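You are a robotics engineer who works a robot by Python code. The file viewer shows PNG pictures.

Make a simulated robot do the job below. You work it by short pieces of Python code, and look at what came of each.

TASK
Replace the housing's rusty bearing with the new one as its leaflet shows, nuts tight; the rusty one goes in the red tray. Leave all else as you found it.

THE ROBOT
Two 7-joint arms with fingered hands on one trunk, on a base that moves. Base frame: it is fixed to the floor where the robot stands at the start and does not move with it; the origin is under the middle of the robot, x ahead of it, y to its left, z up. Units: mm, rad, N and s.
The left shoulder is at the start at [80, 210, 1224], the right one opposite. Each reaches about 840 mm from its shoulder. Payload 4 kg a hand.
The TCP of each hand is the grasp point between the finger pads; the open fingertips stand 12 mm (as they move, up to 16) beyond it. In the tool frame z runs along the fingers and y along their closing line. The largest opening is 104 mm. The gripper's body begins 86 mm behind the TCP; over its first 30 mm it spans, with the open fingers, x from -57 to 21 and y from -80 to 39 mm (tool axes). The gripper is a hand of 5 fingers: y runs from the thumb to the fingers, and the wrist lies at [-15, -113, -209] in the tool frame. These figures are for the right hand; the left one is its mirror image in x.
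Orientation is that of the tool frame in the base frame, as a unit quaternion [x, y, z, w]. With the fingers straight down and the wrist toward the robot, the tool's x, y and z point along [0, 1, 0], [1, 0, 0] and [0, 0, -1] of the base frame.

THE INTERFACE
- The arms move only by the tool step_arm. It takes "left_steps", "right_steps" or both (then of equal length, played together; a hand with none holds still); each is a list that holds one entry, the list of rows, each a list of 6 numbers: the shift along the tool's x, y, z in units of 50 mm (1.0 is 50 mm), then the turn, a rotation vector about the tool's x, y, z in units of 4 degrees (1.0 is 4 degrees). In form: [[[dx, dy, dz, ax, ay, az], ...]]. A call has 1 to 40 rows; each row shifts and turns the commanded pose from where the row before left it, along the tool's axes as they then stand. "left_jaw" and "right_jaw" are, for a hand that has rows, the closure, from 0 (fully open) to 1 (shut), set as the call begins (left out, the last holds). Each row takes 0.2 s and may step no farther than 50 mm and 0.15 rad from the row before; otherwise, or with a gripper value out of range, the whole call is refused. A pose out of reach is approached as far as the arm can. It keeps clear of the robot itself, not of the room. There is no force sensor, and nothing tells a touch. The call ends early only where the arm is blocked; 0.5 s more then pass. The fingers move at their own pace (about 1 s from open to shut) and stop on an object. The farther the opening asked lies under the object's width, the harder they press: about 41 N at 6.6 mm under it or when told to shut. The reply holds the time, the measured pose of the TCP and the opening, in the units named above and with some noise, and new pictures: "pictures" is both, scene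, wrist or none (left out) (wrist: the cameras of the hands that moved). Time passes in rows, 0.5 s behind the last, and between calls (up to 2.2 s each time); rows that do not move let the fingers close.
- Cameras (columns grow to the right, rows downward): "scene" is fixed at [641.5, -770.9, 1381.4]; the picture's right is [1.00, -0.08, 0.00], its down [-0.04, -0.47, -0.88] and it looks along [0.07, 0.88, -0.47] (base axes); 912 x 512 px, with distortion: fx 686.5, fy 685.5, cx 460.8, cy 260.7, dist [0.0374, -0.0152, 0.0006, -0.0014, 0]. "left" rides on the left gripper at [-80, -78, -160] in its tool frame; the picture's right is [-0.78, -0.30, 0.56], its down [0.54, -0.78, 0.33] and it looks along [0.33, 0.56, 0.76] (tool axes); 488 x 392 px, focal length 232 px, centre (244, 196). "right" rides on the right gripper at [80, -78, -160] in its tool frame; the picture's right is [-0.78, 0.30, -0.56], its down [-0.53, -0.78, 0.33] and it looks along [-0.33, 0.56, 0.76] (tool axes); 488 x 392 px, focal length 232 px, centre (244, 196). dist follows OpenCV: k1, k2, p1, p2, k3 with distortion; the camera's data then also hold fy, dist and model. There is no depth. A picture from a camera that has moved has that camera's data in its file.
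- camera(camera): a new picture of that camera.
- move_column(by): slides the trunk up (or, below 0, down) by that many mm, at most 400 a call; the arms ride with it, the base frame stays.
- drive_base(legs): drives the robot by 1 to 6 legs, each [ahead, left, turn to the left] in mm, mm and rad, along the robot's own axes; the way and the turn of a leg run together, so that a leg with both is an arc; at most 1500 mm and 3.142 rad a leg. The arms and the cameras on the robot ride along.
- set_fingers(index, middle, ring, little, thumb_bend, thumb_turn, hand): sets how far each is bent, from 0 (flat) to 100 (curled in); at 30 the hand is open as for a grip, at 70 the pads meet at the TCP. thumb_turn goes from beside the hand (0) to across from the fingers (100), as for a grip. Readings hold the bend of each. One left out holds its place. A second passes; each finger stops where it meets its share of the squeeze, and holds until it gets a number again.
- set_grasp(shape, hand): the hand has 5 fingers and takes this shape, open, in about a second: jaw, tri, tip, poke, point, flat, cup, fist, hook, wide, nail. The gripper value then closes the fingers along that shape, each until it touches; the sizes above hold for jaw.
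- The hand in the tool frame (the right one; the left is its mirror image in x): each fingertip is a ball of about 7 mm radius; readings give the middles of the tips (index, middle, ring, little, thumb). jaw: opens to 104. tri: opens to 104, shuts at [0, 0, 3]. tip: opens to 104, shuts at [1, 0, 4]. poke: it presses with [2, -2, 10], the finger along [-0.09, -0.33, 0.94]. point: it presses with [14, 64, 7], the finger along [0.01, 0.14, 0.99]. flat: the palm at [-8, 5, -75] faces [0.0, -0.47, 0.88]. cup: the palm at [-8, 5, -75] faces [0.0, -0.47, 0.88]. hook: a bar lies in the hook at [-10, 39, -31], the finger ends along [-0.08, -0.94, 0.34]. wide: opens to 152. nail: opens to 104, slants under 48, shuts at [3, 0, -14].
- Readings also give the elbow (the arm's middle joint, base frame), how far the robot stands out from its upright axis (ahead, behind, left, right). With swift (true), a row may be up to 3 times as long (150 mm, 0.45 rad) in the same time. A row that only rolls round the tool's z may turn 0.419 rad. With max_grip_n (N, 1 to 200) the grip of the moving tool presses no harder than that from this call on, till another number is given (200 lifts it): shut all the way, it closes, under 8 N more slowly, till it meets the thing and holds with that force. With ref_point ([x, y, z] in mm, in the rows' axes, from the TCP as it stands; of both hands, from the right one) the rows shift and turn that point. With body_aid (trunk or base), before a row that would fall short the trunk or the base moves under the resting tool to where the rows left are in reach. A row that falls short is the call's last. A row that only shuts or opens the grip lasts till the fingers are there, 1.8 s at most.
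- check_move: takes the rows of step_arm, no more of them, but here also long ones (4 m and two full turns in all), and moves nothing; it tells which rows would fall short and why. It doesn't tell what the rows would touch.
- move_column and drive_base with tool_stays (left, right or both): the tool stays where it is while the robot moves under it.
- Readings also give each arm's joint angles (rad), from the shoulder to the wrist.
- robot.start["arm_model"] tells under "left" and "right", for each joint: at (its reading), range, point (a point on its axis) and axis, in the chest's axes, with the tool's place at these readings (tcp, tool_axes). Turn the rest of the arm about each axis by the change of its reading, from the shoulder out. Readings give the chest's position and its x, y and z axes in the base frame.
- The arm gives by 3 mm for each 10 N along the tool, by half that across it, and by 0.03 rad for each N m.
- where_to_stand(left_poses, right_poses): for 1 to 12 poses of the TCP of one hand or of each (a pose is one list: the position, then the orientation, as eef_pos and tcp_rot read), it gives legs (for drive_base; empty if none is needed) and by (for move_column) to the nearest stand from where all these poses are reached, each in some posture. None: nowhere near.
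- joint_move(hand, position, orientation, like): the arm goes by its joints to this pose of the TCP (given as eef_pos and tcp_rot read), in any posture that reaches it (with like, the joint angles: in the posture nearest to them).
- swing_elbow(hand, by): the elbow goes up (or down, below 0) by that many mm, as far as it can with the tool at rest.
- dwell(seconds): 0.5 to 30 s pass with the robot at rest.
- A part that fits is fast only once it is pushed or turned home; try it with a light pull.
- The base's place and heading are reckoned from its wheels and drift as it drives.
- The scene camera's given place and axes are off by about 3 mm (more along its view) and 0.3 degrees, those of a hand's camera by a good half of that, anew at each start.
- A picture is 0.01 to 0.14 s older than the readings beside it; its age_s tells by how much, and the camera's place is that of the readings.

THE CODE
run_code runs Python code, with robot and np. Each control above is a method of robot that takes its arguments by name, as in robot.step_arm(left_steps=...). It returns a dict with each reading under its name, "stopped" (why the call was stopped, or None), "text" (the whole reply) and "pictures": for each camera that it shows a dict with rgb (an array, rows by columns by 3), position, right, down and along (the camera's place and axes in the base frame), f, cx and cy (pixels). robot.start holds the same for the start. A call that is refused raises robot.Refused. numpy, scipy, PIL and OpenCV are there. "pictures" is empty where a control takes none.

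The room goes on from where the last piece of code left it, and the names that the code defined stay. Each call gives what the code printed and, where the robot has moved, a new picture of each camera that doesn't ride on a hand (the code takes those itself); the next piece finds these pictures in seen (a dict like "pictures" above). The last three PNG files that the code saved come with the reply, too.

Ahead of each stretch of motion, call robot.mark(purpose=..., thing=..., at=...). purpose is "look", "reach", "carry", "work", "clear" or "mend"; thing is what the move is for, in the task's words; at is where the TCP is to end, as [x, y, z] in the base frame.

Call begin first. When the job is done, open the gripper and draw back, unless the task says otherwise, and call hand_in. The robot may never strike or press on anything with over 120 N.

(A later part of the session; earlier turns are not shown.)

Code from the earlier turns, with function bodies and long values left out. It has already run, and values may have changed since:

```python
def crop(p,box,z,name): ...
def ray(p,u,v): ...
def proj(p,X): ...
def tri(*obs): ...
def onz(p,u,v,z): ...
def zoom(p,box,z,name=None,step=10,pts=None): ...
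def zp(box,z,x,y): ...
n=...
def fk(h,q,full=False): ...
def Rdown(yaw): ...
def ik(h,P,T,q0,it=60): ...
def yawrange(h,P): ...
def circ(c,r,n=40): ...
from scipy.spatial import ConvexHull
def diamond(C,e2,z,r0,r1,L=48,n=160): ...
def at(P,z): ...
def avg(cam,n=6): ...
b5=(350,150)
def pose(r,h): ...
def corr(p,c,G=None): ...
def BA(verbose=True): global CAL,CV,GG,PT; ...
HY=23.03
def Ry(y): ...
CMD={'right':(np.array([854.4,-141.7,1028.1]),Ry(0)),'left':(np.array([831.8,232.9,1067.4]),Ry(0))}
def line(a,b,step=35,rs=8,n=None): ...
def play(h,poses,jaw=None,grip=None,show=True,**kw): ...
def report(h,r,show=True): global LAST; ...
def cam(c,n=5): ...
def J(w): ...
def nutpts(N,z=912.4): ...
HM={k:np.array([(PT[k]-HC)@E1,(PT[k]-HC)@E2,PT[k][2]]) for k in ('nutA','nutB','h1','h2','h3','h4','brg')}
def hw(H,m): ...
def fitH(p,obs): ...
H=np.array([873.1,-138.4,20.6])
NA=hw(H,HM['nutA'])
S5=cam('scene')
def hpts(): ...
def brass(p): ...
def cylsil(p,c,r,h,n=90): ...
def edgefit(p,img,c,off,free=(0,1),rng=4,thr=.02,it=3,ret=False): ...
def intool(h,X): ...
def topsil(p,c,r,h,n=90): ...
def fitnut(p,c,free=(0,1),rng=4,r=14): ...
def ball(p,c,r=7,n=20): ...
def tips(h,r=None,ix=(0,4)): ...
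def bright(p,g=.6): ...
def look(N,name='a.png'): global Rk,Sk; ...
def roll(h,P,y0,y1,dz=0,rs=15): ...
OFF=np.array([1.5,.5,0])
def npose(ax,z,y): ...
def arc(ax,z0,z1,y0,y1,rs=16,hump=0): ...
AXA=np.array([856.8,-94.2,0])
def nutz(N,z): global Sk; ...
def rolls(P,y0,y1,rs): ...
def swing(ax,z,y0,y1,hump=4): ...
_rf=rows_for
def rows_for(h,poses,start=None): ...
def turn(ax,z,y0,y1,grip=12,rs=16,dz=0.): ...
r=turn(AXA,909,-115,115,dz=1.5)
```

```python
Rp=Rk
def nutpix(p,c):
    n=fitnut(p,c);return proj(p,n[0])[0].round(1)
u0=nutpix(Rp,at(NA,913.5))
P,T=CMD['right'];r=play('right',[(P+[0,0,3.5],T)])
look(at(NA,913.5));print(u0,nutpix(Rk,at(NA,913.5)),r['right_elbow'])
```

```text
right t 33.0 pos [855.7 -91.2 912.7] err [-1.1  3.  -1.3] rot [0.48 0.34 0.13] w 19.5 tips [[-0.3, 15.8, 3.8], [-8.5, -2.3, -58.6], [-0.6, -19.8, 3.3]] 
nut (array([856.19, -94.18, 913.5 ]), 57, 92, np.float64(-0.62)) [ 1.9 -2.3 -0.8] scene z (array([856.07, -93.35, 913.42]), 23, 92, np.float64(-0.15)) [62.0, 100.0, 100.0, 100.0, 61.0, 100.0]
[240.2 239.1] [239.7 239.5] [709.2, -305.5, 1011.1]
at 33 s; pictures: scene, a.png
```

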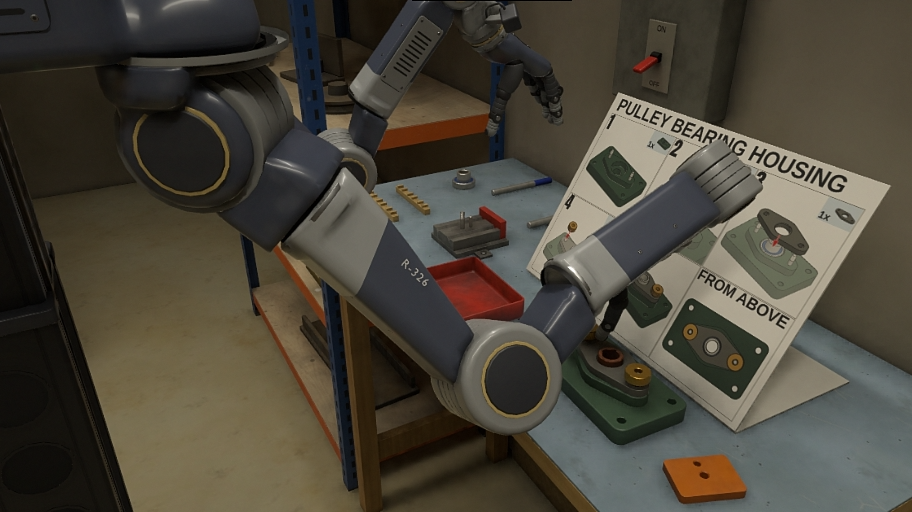

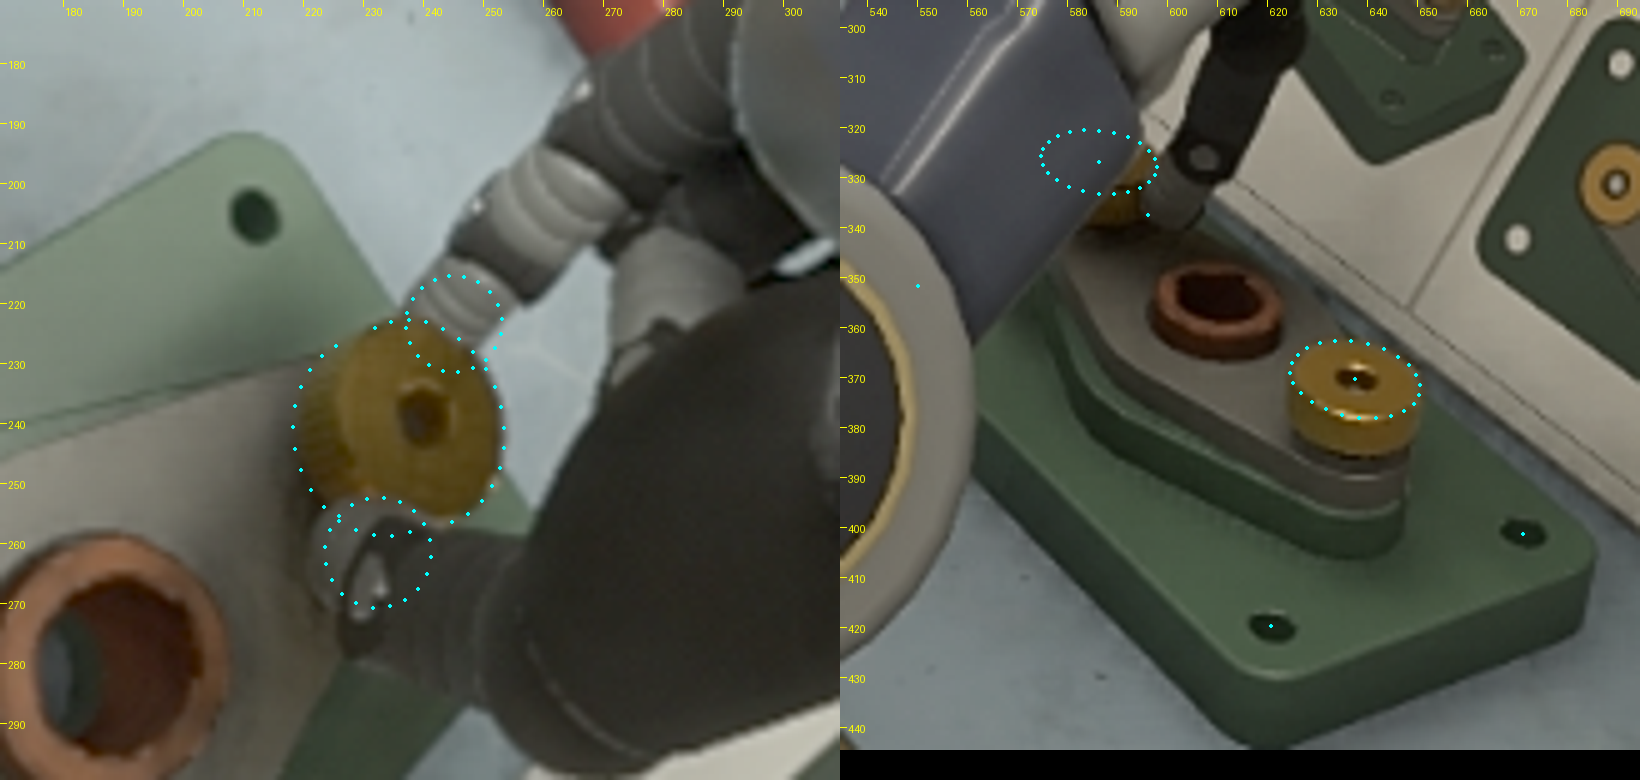

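```python
def stroke(ax,z,yfrom,y0,y1,grip=12,dz=1.0,pull=3.5,show=True):
    play('right',[CMD['right']]+swing(ax,z,yfrom,y0),jaw=J(48),show=False)
    sg=np.sign(y1-y0);P=at(ax,z+dz)
    ps=[CMD['right'],(P,Ry(y0+sg*8))]+rolls(P,y0+sg*8,y1-sg*8,16)+[(P+[0,0,pull],Ry(y1))]
    return play('right',ps,jaw=1,grip=grip,show=show)
r=stroke(AXA,909.5,115,-115,100,dz=1.5,pull=4)
look(at(NA,914.5))
```

```text
right t 43.2 pos [855.8 -92.9 913.8] err [-1.   1.3 -1.2] rot [0.15 0.28 0.21] w 21.5 tips [[-0.4, 18.0, 4.0], [-8.8, -2.1, -58.0], [-1.0, -18.8, 2.8]] 
nut (array([854.92, -94.8 , 914.5 ]), 56, 92, np.float64(-0.48)) [ 1.8 -1.1 -0.7] scene z (array([856.07, -93.35, 913.51]), 60, 92, np.float64(0.0)) [61.0, 100.0, 100.0, 100.0, 61.0, 100.0]
at 43 s; pictures: scene, a.png
```

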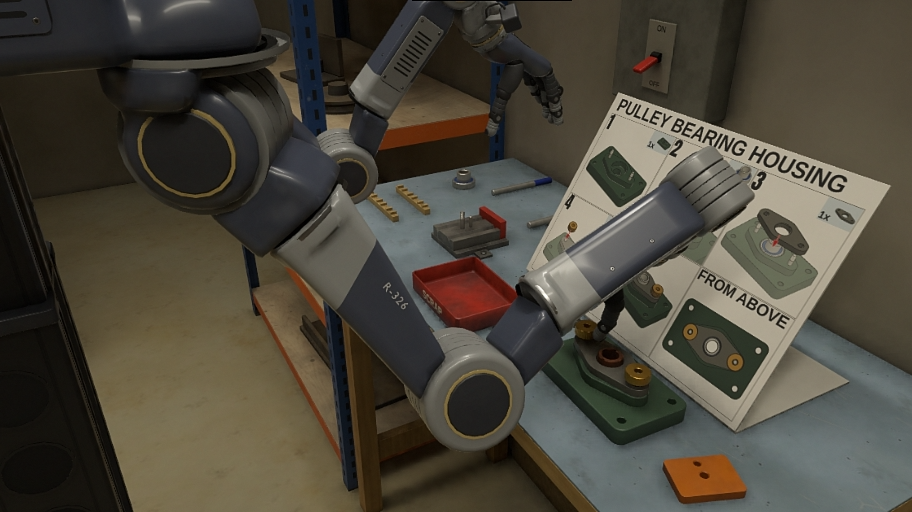

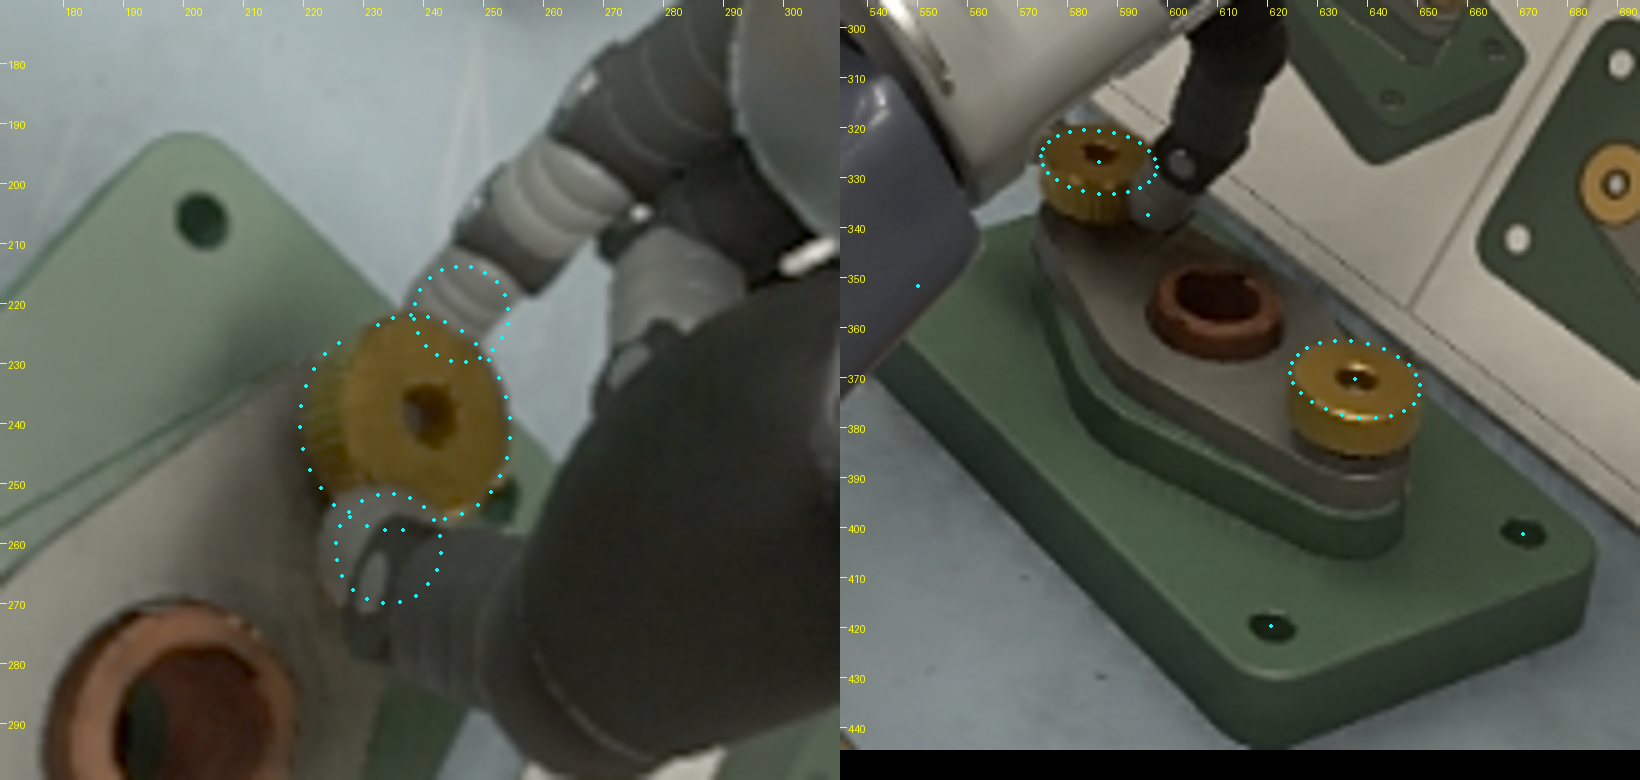

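```python
def stroke(ax,z,yfrom,y0,y1,grip=12,dz=1.0,pull=3.5,show=True,rs=20):
    play('right',[CMD['right']]+swing(ax,z,yfrom,y0),jaw=J(48),show=False)
    sg=np.sign(y1-y0);P=at(ax,z+dz)
    ps=[CMD['right'],(P,Ry(y0+sg*8))]+rolls(P,y0+sg*8,y1-sg*8,rs)+[(P+[0,0,pull],Ry(y1))]
    return play('right',ps,jaw=1,grip=grip,show=show)
def holes(p,ks=('h2','h4')):
    gimg=p['rgb'].astype(float).sum(2);out={}
    for k in ks:
        u,v=proj(p,hw(H,HM[k]))[0];u0,v0=int(round(u)),int(round(v));w=gimg[v0-6:v0+7,u0-8:u0+9];m=np.clip((np.median(w)+w.min())/2-w,0,None)
        yy,xx=np.mgrid[v0-6:v0+7,u0-8:u0+9];out[k]=np.array([(m*xx).sum()/m.sum()-u,(m*yy).sum()/m.sum()-v]).round(1)
    return out
def healthy(r):
    t=r['right_fingertips'];return 17<r['right_grip_width']<27 and abs(t[0][0])<8 and abs(t[4][0])<8 and not r['stopped']
zA=913.5;degA=595
for i in range(3):
    r=stroke(AXA,zA-3.8,100,-115,100,dz=1.5,pull=4);degA+=215
    f=nutz(NA,zA+1.5);hs=holes(Sk);print(degA,f,hs)
    dzz=f[0][2]-zA;zA=f[0][2]
    if not healthy(r) or dzz>1.6 or dzz<.3 or max(np.abs(v).max() for v in hs.values())>1.5:break
look(at(NA,zA))
```

```text
right t 52.4 pos [855.8 -91.8 913.9] err [-1.   2.4 -1.3] rot [0.3  0.21 0.21] w 22.1 tips [[0.2, 18.3, 3.7], [-8.3, -2.8, -59.2], [0.2, -18.7, 2.4]] 
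810 (array([856.07, -93.35, 914.26]), 54, 92, np.float64(-0.09)) {'h2': array([-0. ,  0.2]), 'h4': array([-0. , -0.1])}
right t 61.8 pos [856.9 -94.1 915.2] err [ 0.1  0.1 -0.8] rot [-0.28  0.15  0.32] w 23.0 tips [[-0.2, 18.5, 4.7], [-7.7, -3.4, -59.3], [-0.8, -18.3, 2.0]] 
1025 (array([856.07, -93.35, 915.84]), 63, 92, np.float64(-0.52)) {'h2': array([0.1, 0.3]), 'h4': array([ 0.1, -0.1])}
right t 71.3 pos [855.2 -92.3 916.5] err [-1.6  1.9 -1. ] rot [0.22 0.07 0.43] w 20.2 tips [[-0.1, 16.7, 4.1], [-9.1, -1.8, -58.0], [-0.2, -19.8, 3.1]] 
1240 (array([856.07, -93.35, 916.33]), 67, 92, np.float64(-0.49)) {'h2': array([0.1, 0.2]), 'h4': array([ 0.1, -0.1])}
nut (array([856.6 , -95.11, 916.33]), 60, 92, np.float64(-0.41)) [ 0.4 -3.1  0.2] scene z (array([856.07, -93.35, 916.44]), 64, 92, np.float64(-0.55)) [62.0, 100.0, 100.0, 100.0, 60.0, 100.0]
at 71 s; pictures: scene, a.png
```

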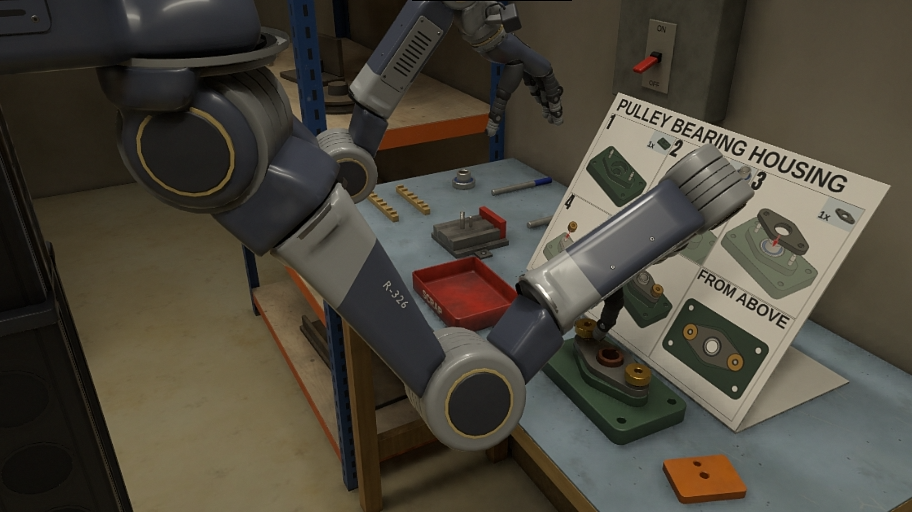

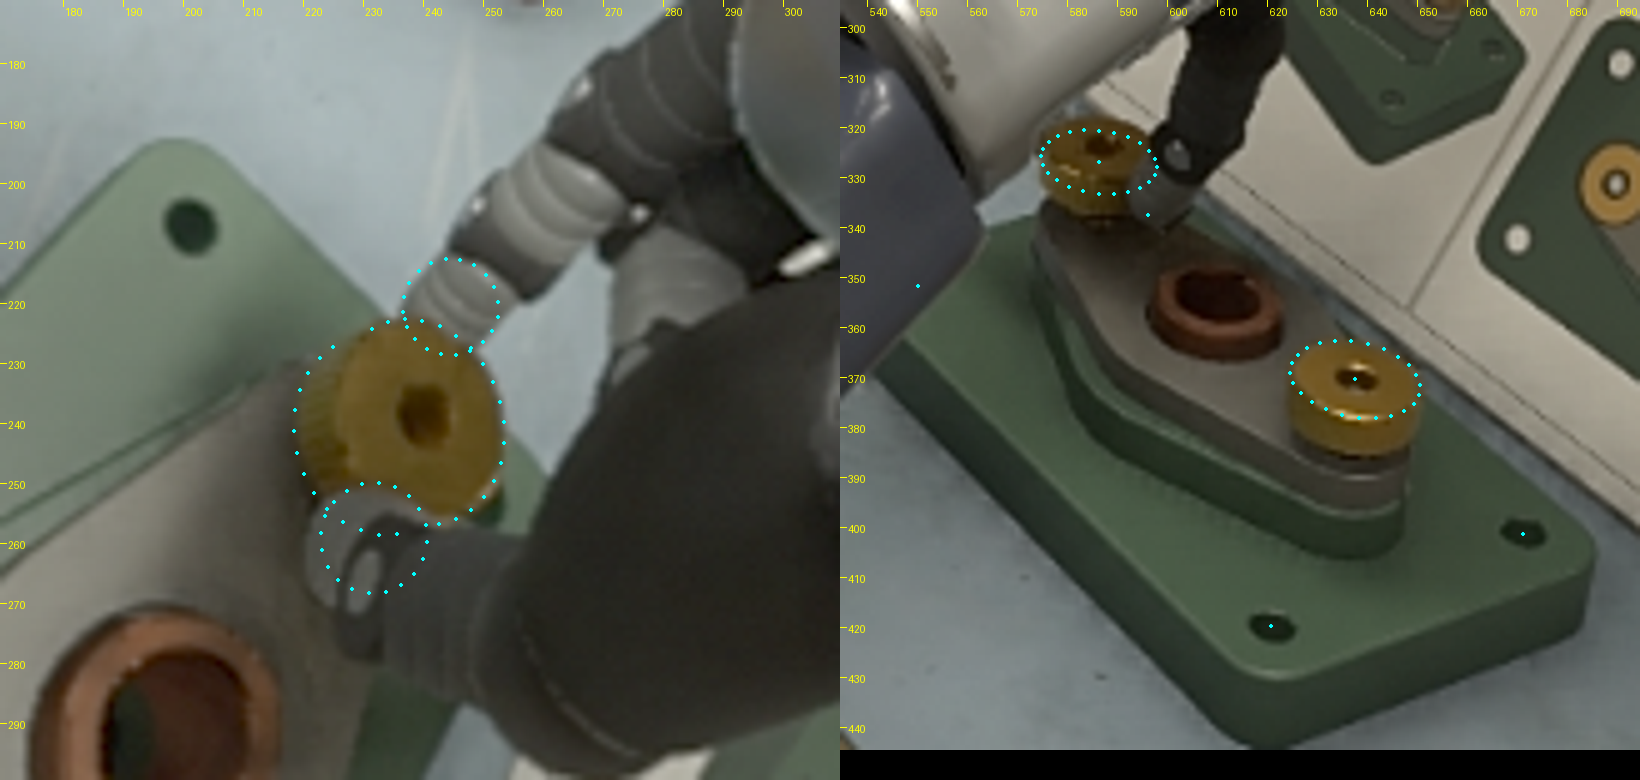

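```python
for i in range(4):
    r=stroke(AXA,zA-4.3,100,-115,100,dz=1.5,pull=4);degA+=215
    f=nutz(NA,zA+1.5);hs=holes(Sk);print(degA,f,hs)
    dzz=f[0][2]-zA;zA=f[0][2];ez_=pose(r,'right')[0][2]-CMD['right'][0][2]
    if not healthy(r) or dzz>1.7 or dzz<.2 or ez_>0.2 or max(np.abs(v).max() for v in hs.values())>1.5:break
look(at(NA,zA))
```

```text
right t 80.2 pos [856.5 -93.2 915.8] err [-0.3  1.  -1.7] rot [-0.02  0.47  0.32] w 21.9 tips [[0.6, 18.0, 4.1], [-7.5, -2.1, -59.3], [-1.1, -18.6, 1.6]] 
1455 (array([856.07, -93.35, 917.39]), 62, 92, np.float64(-0.7)) {'h2': array([0.1, 0.2]), 'h4': array([ 0.1, -0.1])}
right t 89.9 pos [857.  -93.6 916.2] err [ 0.2  0.6 -2.4] rot [0.26 0.32 0.07] w 21.6 tips [[0.5, 18.2, 3.3], [-9.5, -3.6, -58.5], [-0.1, -17.8, 3.4]] 
1670 (array([856.07, -93.35, 917.8 ]), 58, 92, np.float64(-0.66)) {'h2': array([0.1, 0.3]), 'h4': array([ 0.1, -0.1])}
right t 99.5 pos [856.5 -95.1 919.7] err [-0.3 -0.9  0.7] rot [ 0.19  0.17 -0.04] w 22.8 tips [[0.0, 18.0, 4.3], [-7.8, -2.2, -60.1], [0.3, -19.1, 2.1]] 
1885 (array([856.07, -93.35, 921.08]), 44, 92, np.float64(-0.24)) {'h2': array([0.1, 0.3]), 'h4': array([ 0.2, -0.1])}
nut (array([855.84, -95.2 , 921.08]), 60, 92, np.float64(-0.32)) [ 0.6  0.3 -1.4] scene z (array([856.07, -93.35, 921.08]), 42, 92, np.float64(-0.22)) [61.0, 100.0, 100.0, 100.0, 61.0, 100.0]
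at 99 s; pictures: scene, a.png
```

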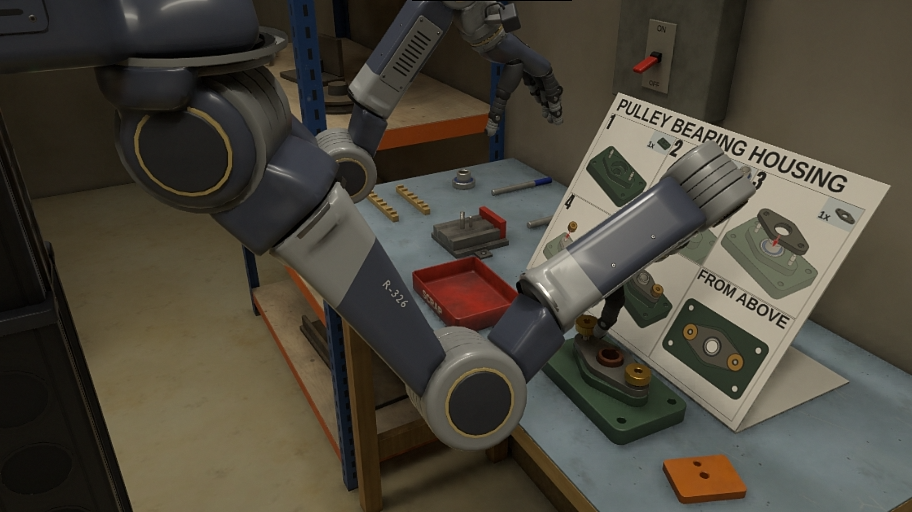

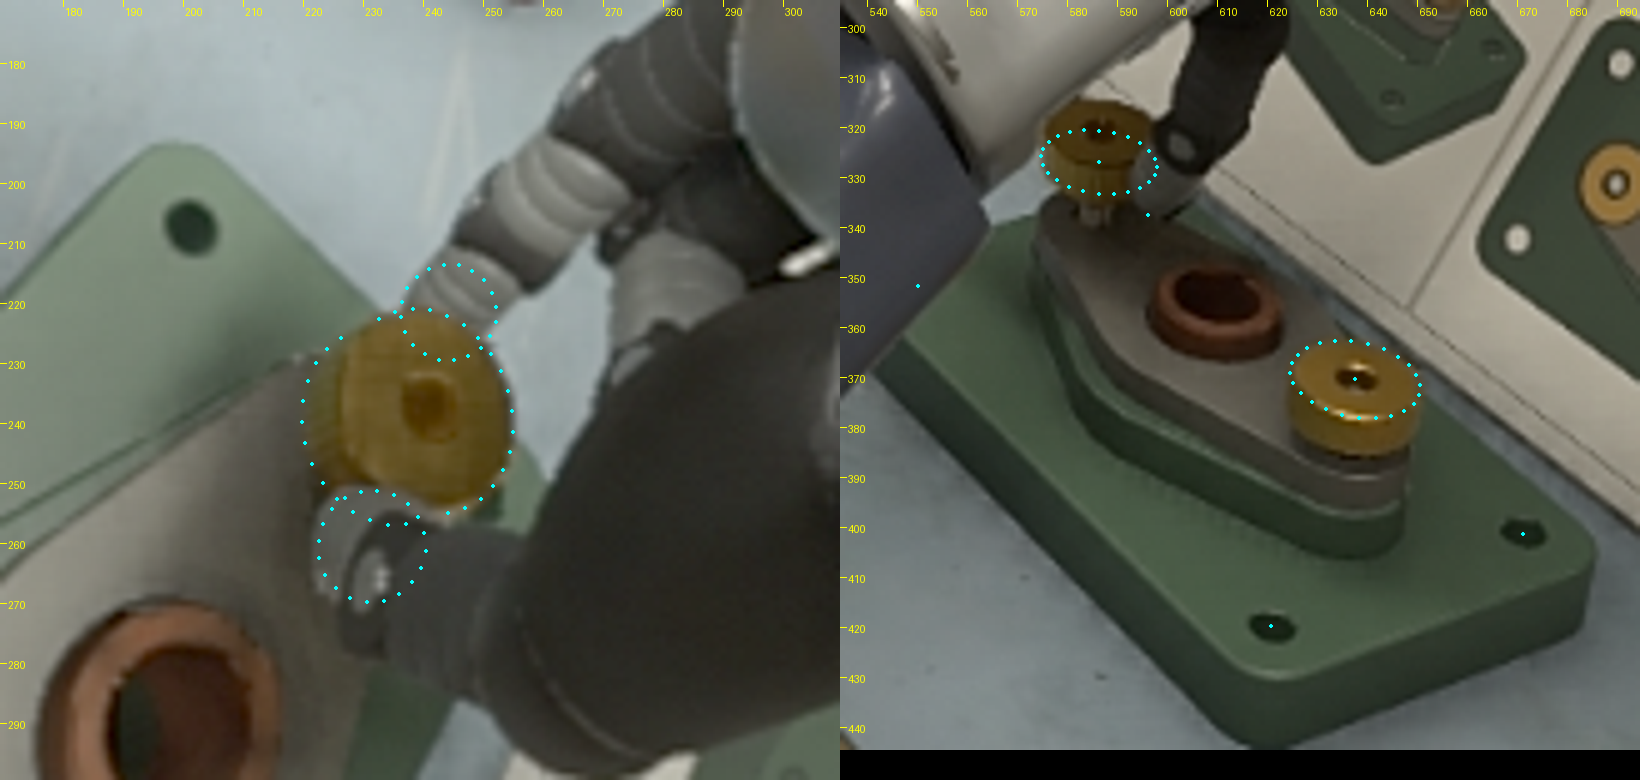

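```python
robot.mark(purpose='carry',thing='left nut',at=[790,-20,864])
P,T=CMD['right']
r=play('right',[(P+[0,0,5],T),(P+[0,0,13],Ry(97)),(P+[0,0,24],Ry(90))])
Rk=cam('right');Sk=cam('scene')
def onplane(p,u,v,P0,n):
    o,d=ray(p,u,v);return o+d*((P0-o)@n)/(d@n)
P5=np.array([854.1,-92.2,938.1]);T5=Ry(-90)
for x,uv in ((-19,(445,208)),(-19,(450,243)),(-36,(335,183)),(-36,(340,218)),(-52,(255,170))):
    print(x,(T5.T@(onplane(S5,*zp((520,270),6,*uv),P5+T5[:,0]*x,T5[:,0])-P5)).round(1))
def ab(P): return np.array([(P-at(H[:2],0))@Rdown(H[2])[:,1],(P-at(H[:2],0))@Rdown(H[2])[:,0],P[2]]).round(1)
for uv in ((645,1015),(1043,892)): print('tray',ab(onz(Sk,*zp(b5,6,*uv),879)))
print('edge',ab(onz(Sk,442,339,852)),'leaflet',ab(PT['BL']),ab(PT['BR']))
zoom(bright(Sk,.8),(560,285,630,355),14,'a.png');zoom(bright(Rk),(0,100,340,392),4,'b.png',step=20)
```

```text
right t 101.1 pos [856.1 -93.  945.4] err [-0.7  1.2  2.4] rot [ 0.04  0.36 -0.19] w 22.8 tips [[0.0, 17.2, 4.7], [-7.8, -2.2, -60.1], [0.3, -19.1, 2.1]] 
-19 [-19.   33.8 -30. ]
-19 [-19.   36.2 -23.5]
-36 [-36.   21.7 -34. ]
-36 [-36.   24.  -27.5]
-52 [-52.   17.5 -39.3]
tray [-111.7  180.1  879. ]
tray [ -5.1 186.1 879. ]
edge [-133.4  181.5  852. ] leaflet [ 66.  295.7 855.2] [  79.5 -126.7  855.1]
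at 101 s; pictures: scene, a.png, b.png
```

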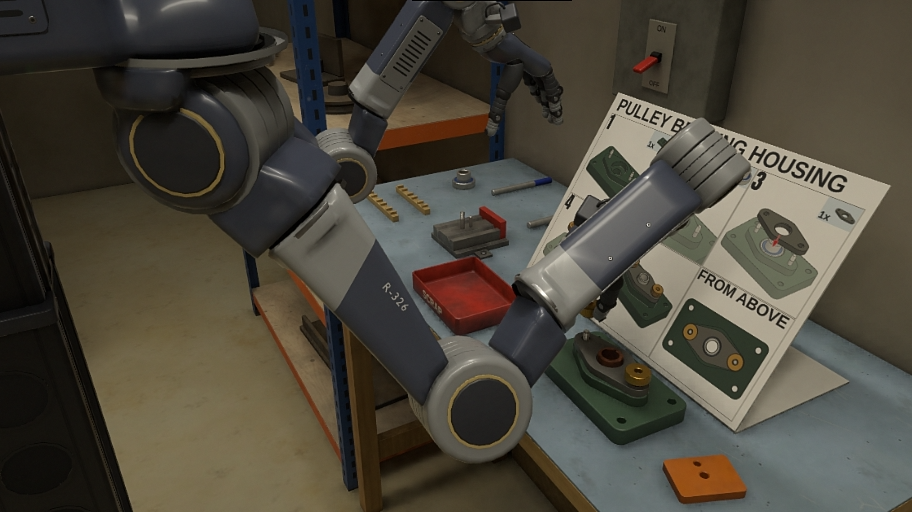

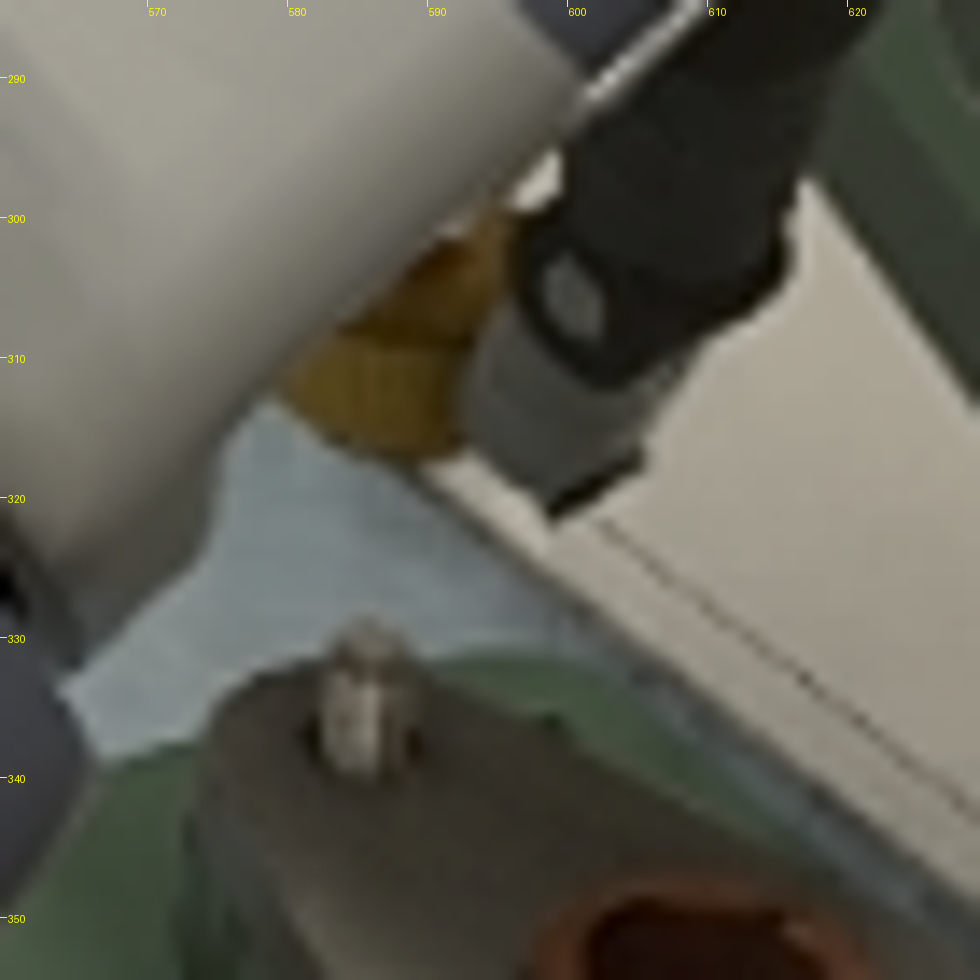

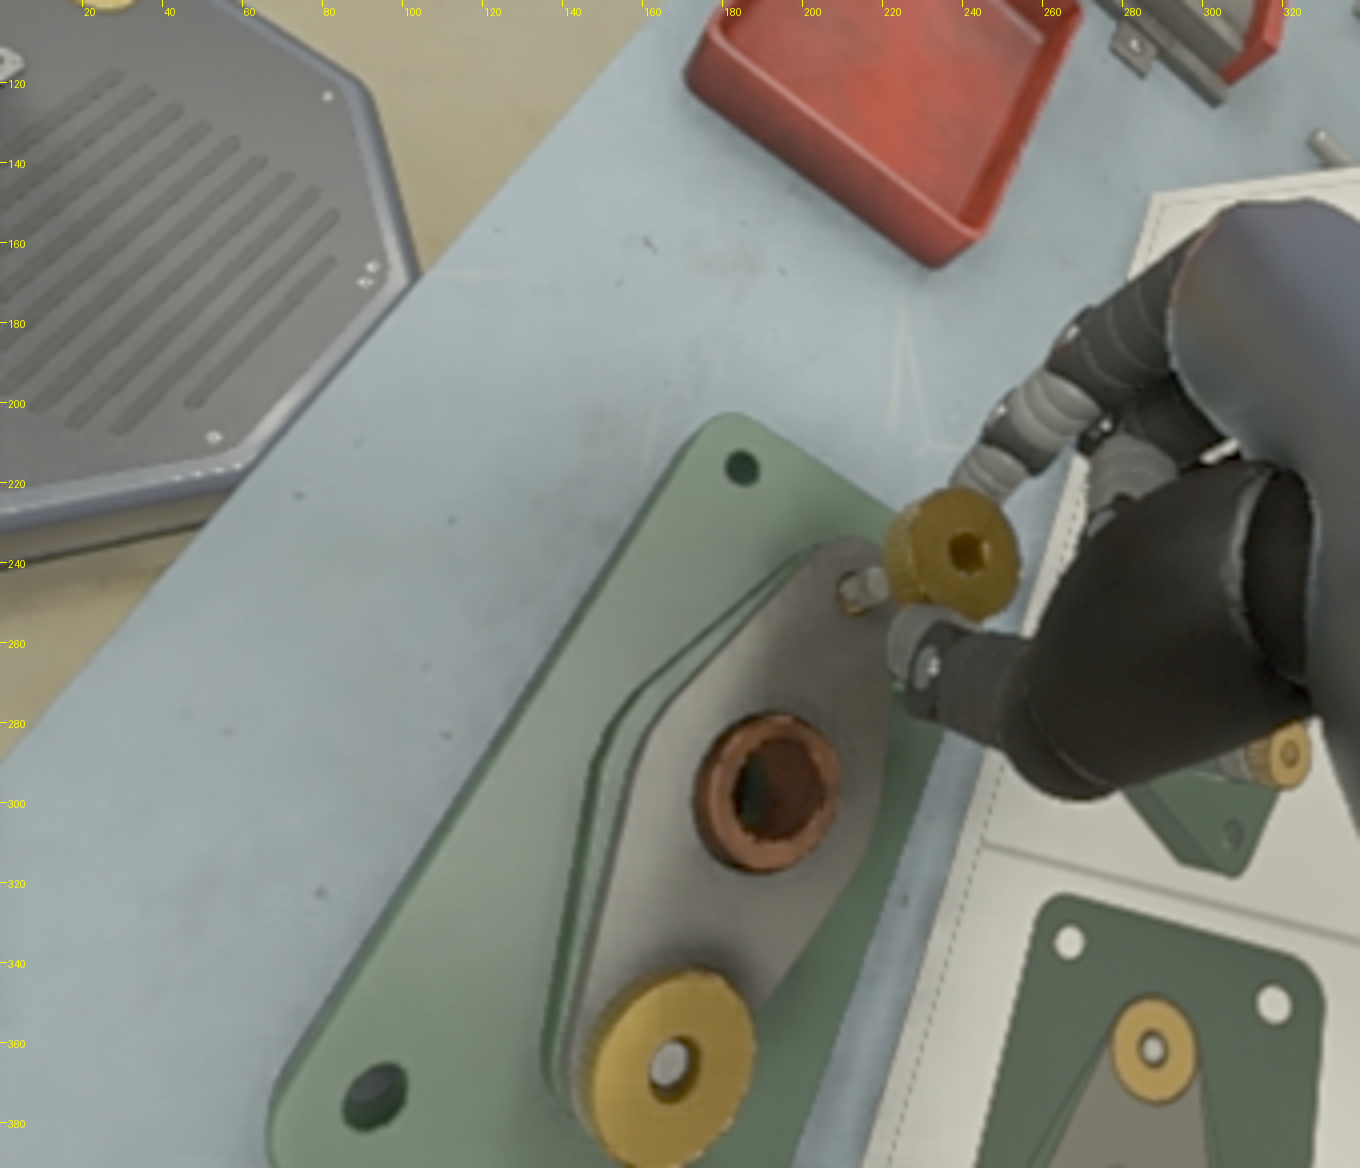

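```python
def zon(p,u,v,N):
    zs=np.arange(840,1000,.1);uv=proj(p,np.array([at(N,z) for z in zs]));i=np.argmin(np.linalg.norm(uv-[u,v],axis=1));return round(zs[i],1),(uv[i]-[u,v]).round(1)
bb=(560,285)
print('cover hole',zon(Sk,*zp(bb,14,361,735),NA),'stud tip',zon(Sk,*zp(bb,14,368,640),NA))
print('tri hole',tri((Sk,*zp(bb,14,361,735)),(Rk,*zp((0,100),4,857,592))),'tip',tri((Sk,*zp(bb,14,368,640)),(Rk,*zp((0,100),4,878,583))))
P,T=pose(LAST,'right');n=fitnut(Rk,P+[0,0,1.4]);print(n,intool('right',n[0]),fitnut(Sk,n[0],(2,)))
def rrect(H,z,a=50,b_=85,r=12):
    P=np.vstack([circ([sx*(a-r),sy*(b_-r),z],r,40) for sx in(-1,1) for sy in (-1,1)]);Q=P[ConvexHull(P[:,:2]).vertices];Q=np.vstack([Q,Q[:1]]);d=np.r_[0,np.cumsum(np.linalg.norm(np.diff(Q,axis=0),axis=1))]
    t=np.linspace(0,d[-1],150,endpoint=False);return hw(H,np.stack([np.interp(t,d,Q[:,i]) for i in range(3)],1))
hc=at(H[:2],0);he2=Rdown(H[2])[:,0];he1=Rdown(H[2])[:,1]
zoom(bright(S5,.8),(530,305,695,450),8,'a.png',pts=np.vstack([rrect(H,871.8),rrect(H,851.8),diamond(hc,he2,895,29,13),diamond(hc,he2,886,32.5,15)]))
zoom(bright(Rk),(120,215,260,392),7,'b.png',pts=np.vstack([rrect(H,871.8),diamond(hc,he2,895,29,13),diamond(hc,he2,886,32.5,15)]))
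```

```text
cover hole (np.float64(897.0), array([-0.1,  0. ])) stud tip (np.float64(907.0), array([0.1, 0. ]))
tri hole (array([854.5, -97.9, 900.3]), [0.2, 0.2]) tip (array([854.5, -97. , 909.6]), [0.2, 0.2])
(array([854.67, -96.98, 946.8 ]), 78, 92, np.float64(-0.86)) [ 2.9 -3.1 -1.4] (array([854.67, -96.98, 945.3 ]), 12, 92, np.float64(-1.64))
at 101 s; pictures: a.png, b.png
```

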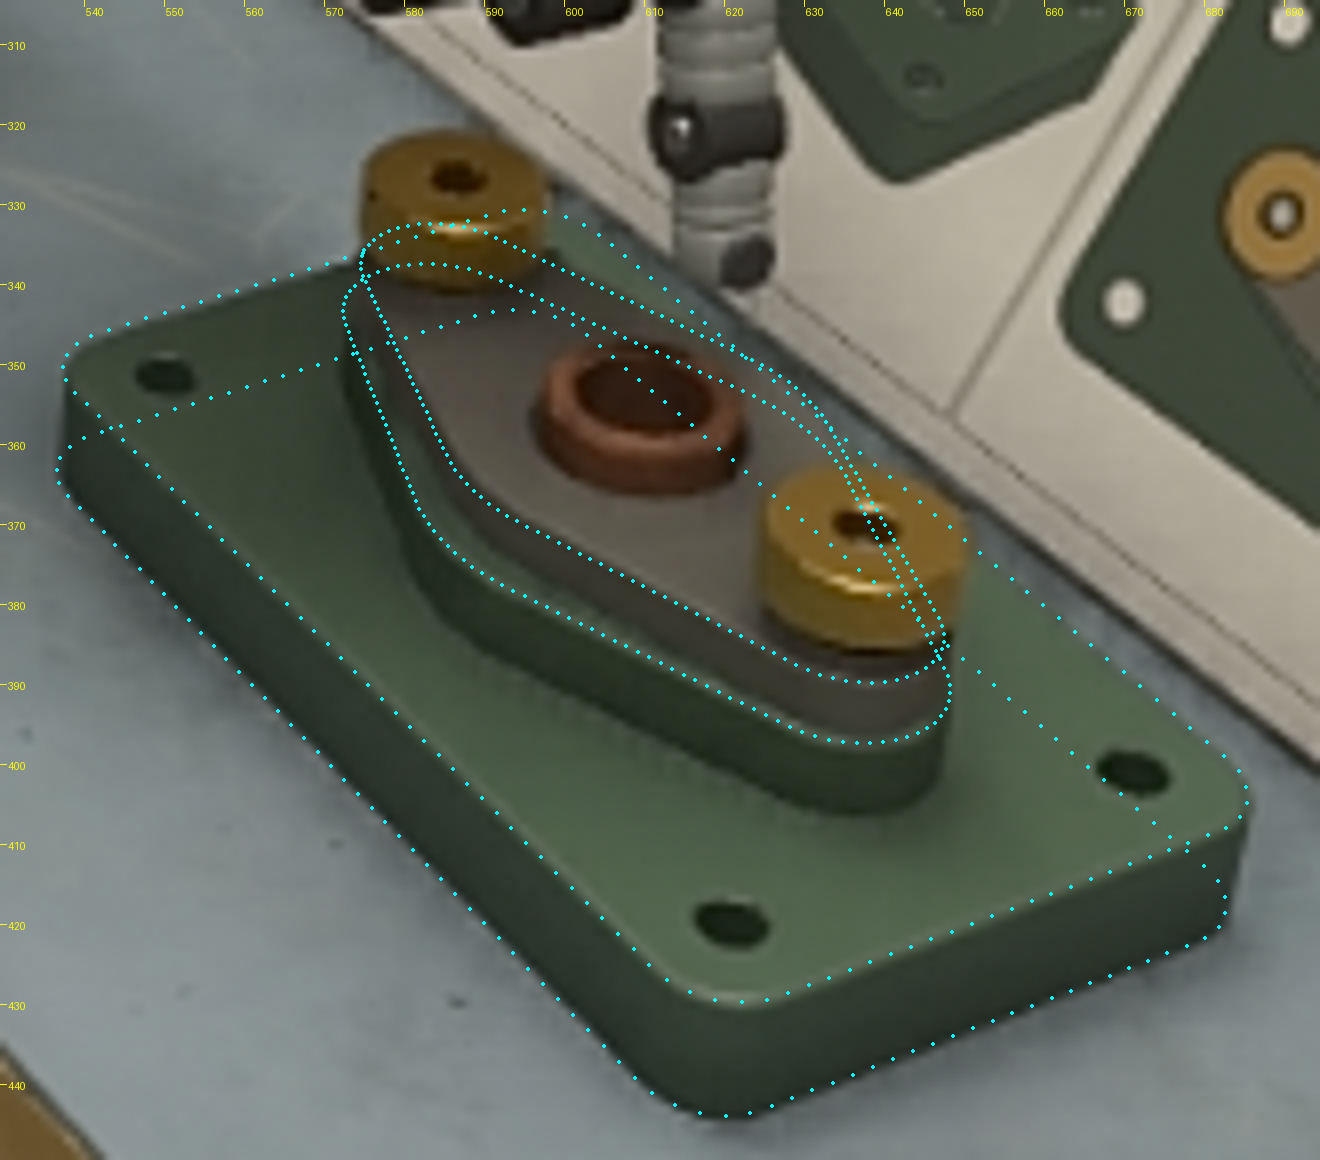

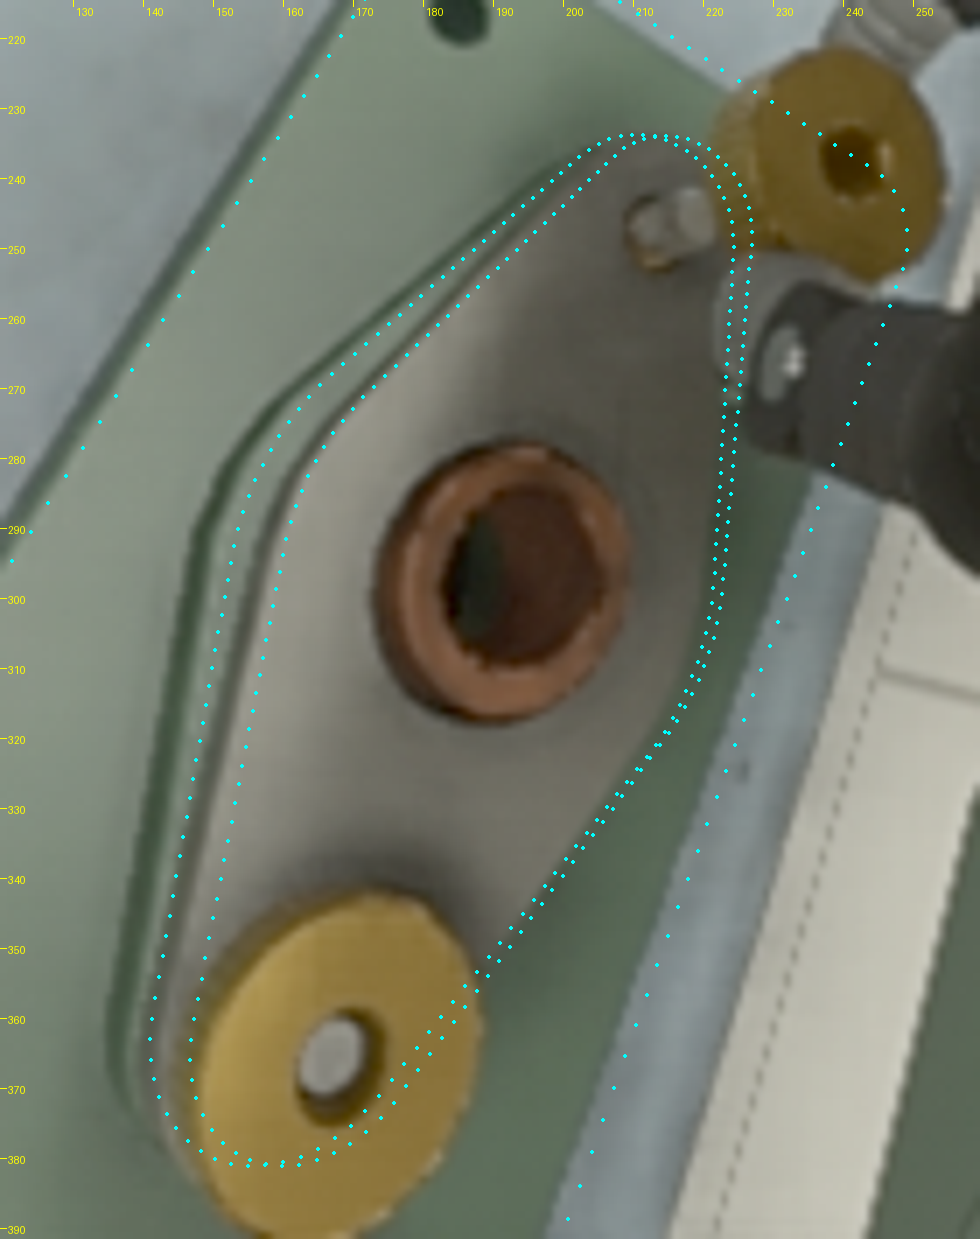

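```python
def smooth(way,step=28,rs=8.3,ease=True,corner=.5):
    # way: list of (pos,yaw); rounded polyline resampled evenly, slowing at the end
    W=np.array([np.r_[p,y*step/rs] for p,y in way],float)
    for _ in range(3):
        if len(W)>2:
            Q=[W[0]]
            for i in range(1,len(W)-1):
                a,c=W[i-1]-W[i],W[i+1]-W[i];k=min(np.linalg.norm(a),np.linalg.norm(c))*corner*.8
                Q+=[W[i]+a/np.linalg.norm(a)*k,W[i]+c/np.linalg.norm(c)*k]
            W=np.array(Q+[W[-1]]);corner=.35
    dd=np.diff(W,axis=0);d=np.r_[0,np.cumsum(np.maximum(np.linalg.norm(dd[:,:3],axis=1),np.abs(dd[:,3])))]
    L=d[-1];tail=[.3*step,.6*step] if ease and L>1.5*step else []
    n=int(np.ceil((L-sum(tail))/step-1e-9));ts=list(np.linspace(0,L-sum(tail),n+1)[1:])+([L-tail[0],L] if tail else [])
    return [(np.array([np.interp(t,d,W[:,i]) for i in range(3)]),Ry(np.interp(t,d,W[:,3])*rs/step)) for t in ts]
def yawof(h): T=CMD[h][1];return np.degrees(np.arctan2(T[1,1],T[0,1]))-HY
def here(h): return (CMD[h][0],yawof(h))
PA=hw(H,[-25,132,0]);PB=hw(H,[-75,130,0])
robot.mark(purpose='carry',thing='left nut',at=at(PA,865).tolist())
r=play('right',smooth([here('right'),(at(PA,925),60),(at(PA,863.3),45)],step=22),pictures='wrist')
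p=r['pictures']['right'];P,T=pose(r,'right')
MNT={'right':dict(position=T.T@(p['position']-P),right=T.T@p['right'],down=T.T@p['down'],along=T.T@p['along'])};print(MNT)
def tcam(h,n=4):
    p=avg(h,n);q=dict(p);q.update(MNT[h]);return corr(q,CAL[h])
Sk=cam('scene');Rk=cam('right');f=fitnut(Sk,at(P,867),(2,));print(f,fitnut(Rk,at(P,867)))
u,v=proj(Sk,at(P,860))[0].astype(int)
zoom(bright(Sk,.8),(u-45,v-50,u+45,v+30),12,'a.png',pts=np.vstack([circ(at(P,851.8),14)]));zoom(bright(Rk),(160,160,320,310),7,'b.png')
```

```text
right t 103.1 pos [802.5 -22.4 865.4] err [-0.8  1.2  2.1] rot [ 0.13  0.09 -0.04] w 22.8 tips [[0.0, 17.2, 4.7], [-7.8, -2.2, -60.1], [0.3, -19.1, 2.1]] 
{'right': {'position': array([  78.0309728 ,  -80.33052047, -159.34470422]), 'right': array([-0.77620811,  0.29774807, -0.55575108]), 'down': array([-0.53591304, -0.77587477,  0.33281865]), 'along': array([-0.33215818,  0.5561606 ,  0.76180357])}}
(array([802.5 , -22.4 , 865.43]), 37, 92, np.float64(-0.15)) (array([801.89, -25.37, 867.  ]), 74, 92, np.float64(-0.65))
at 103 s; pictures: scene, a.png, b.png
```

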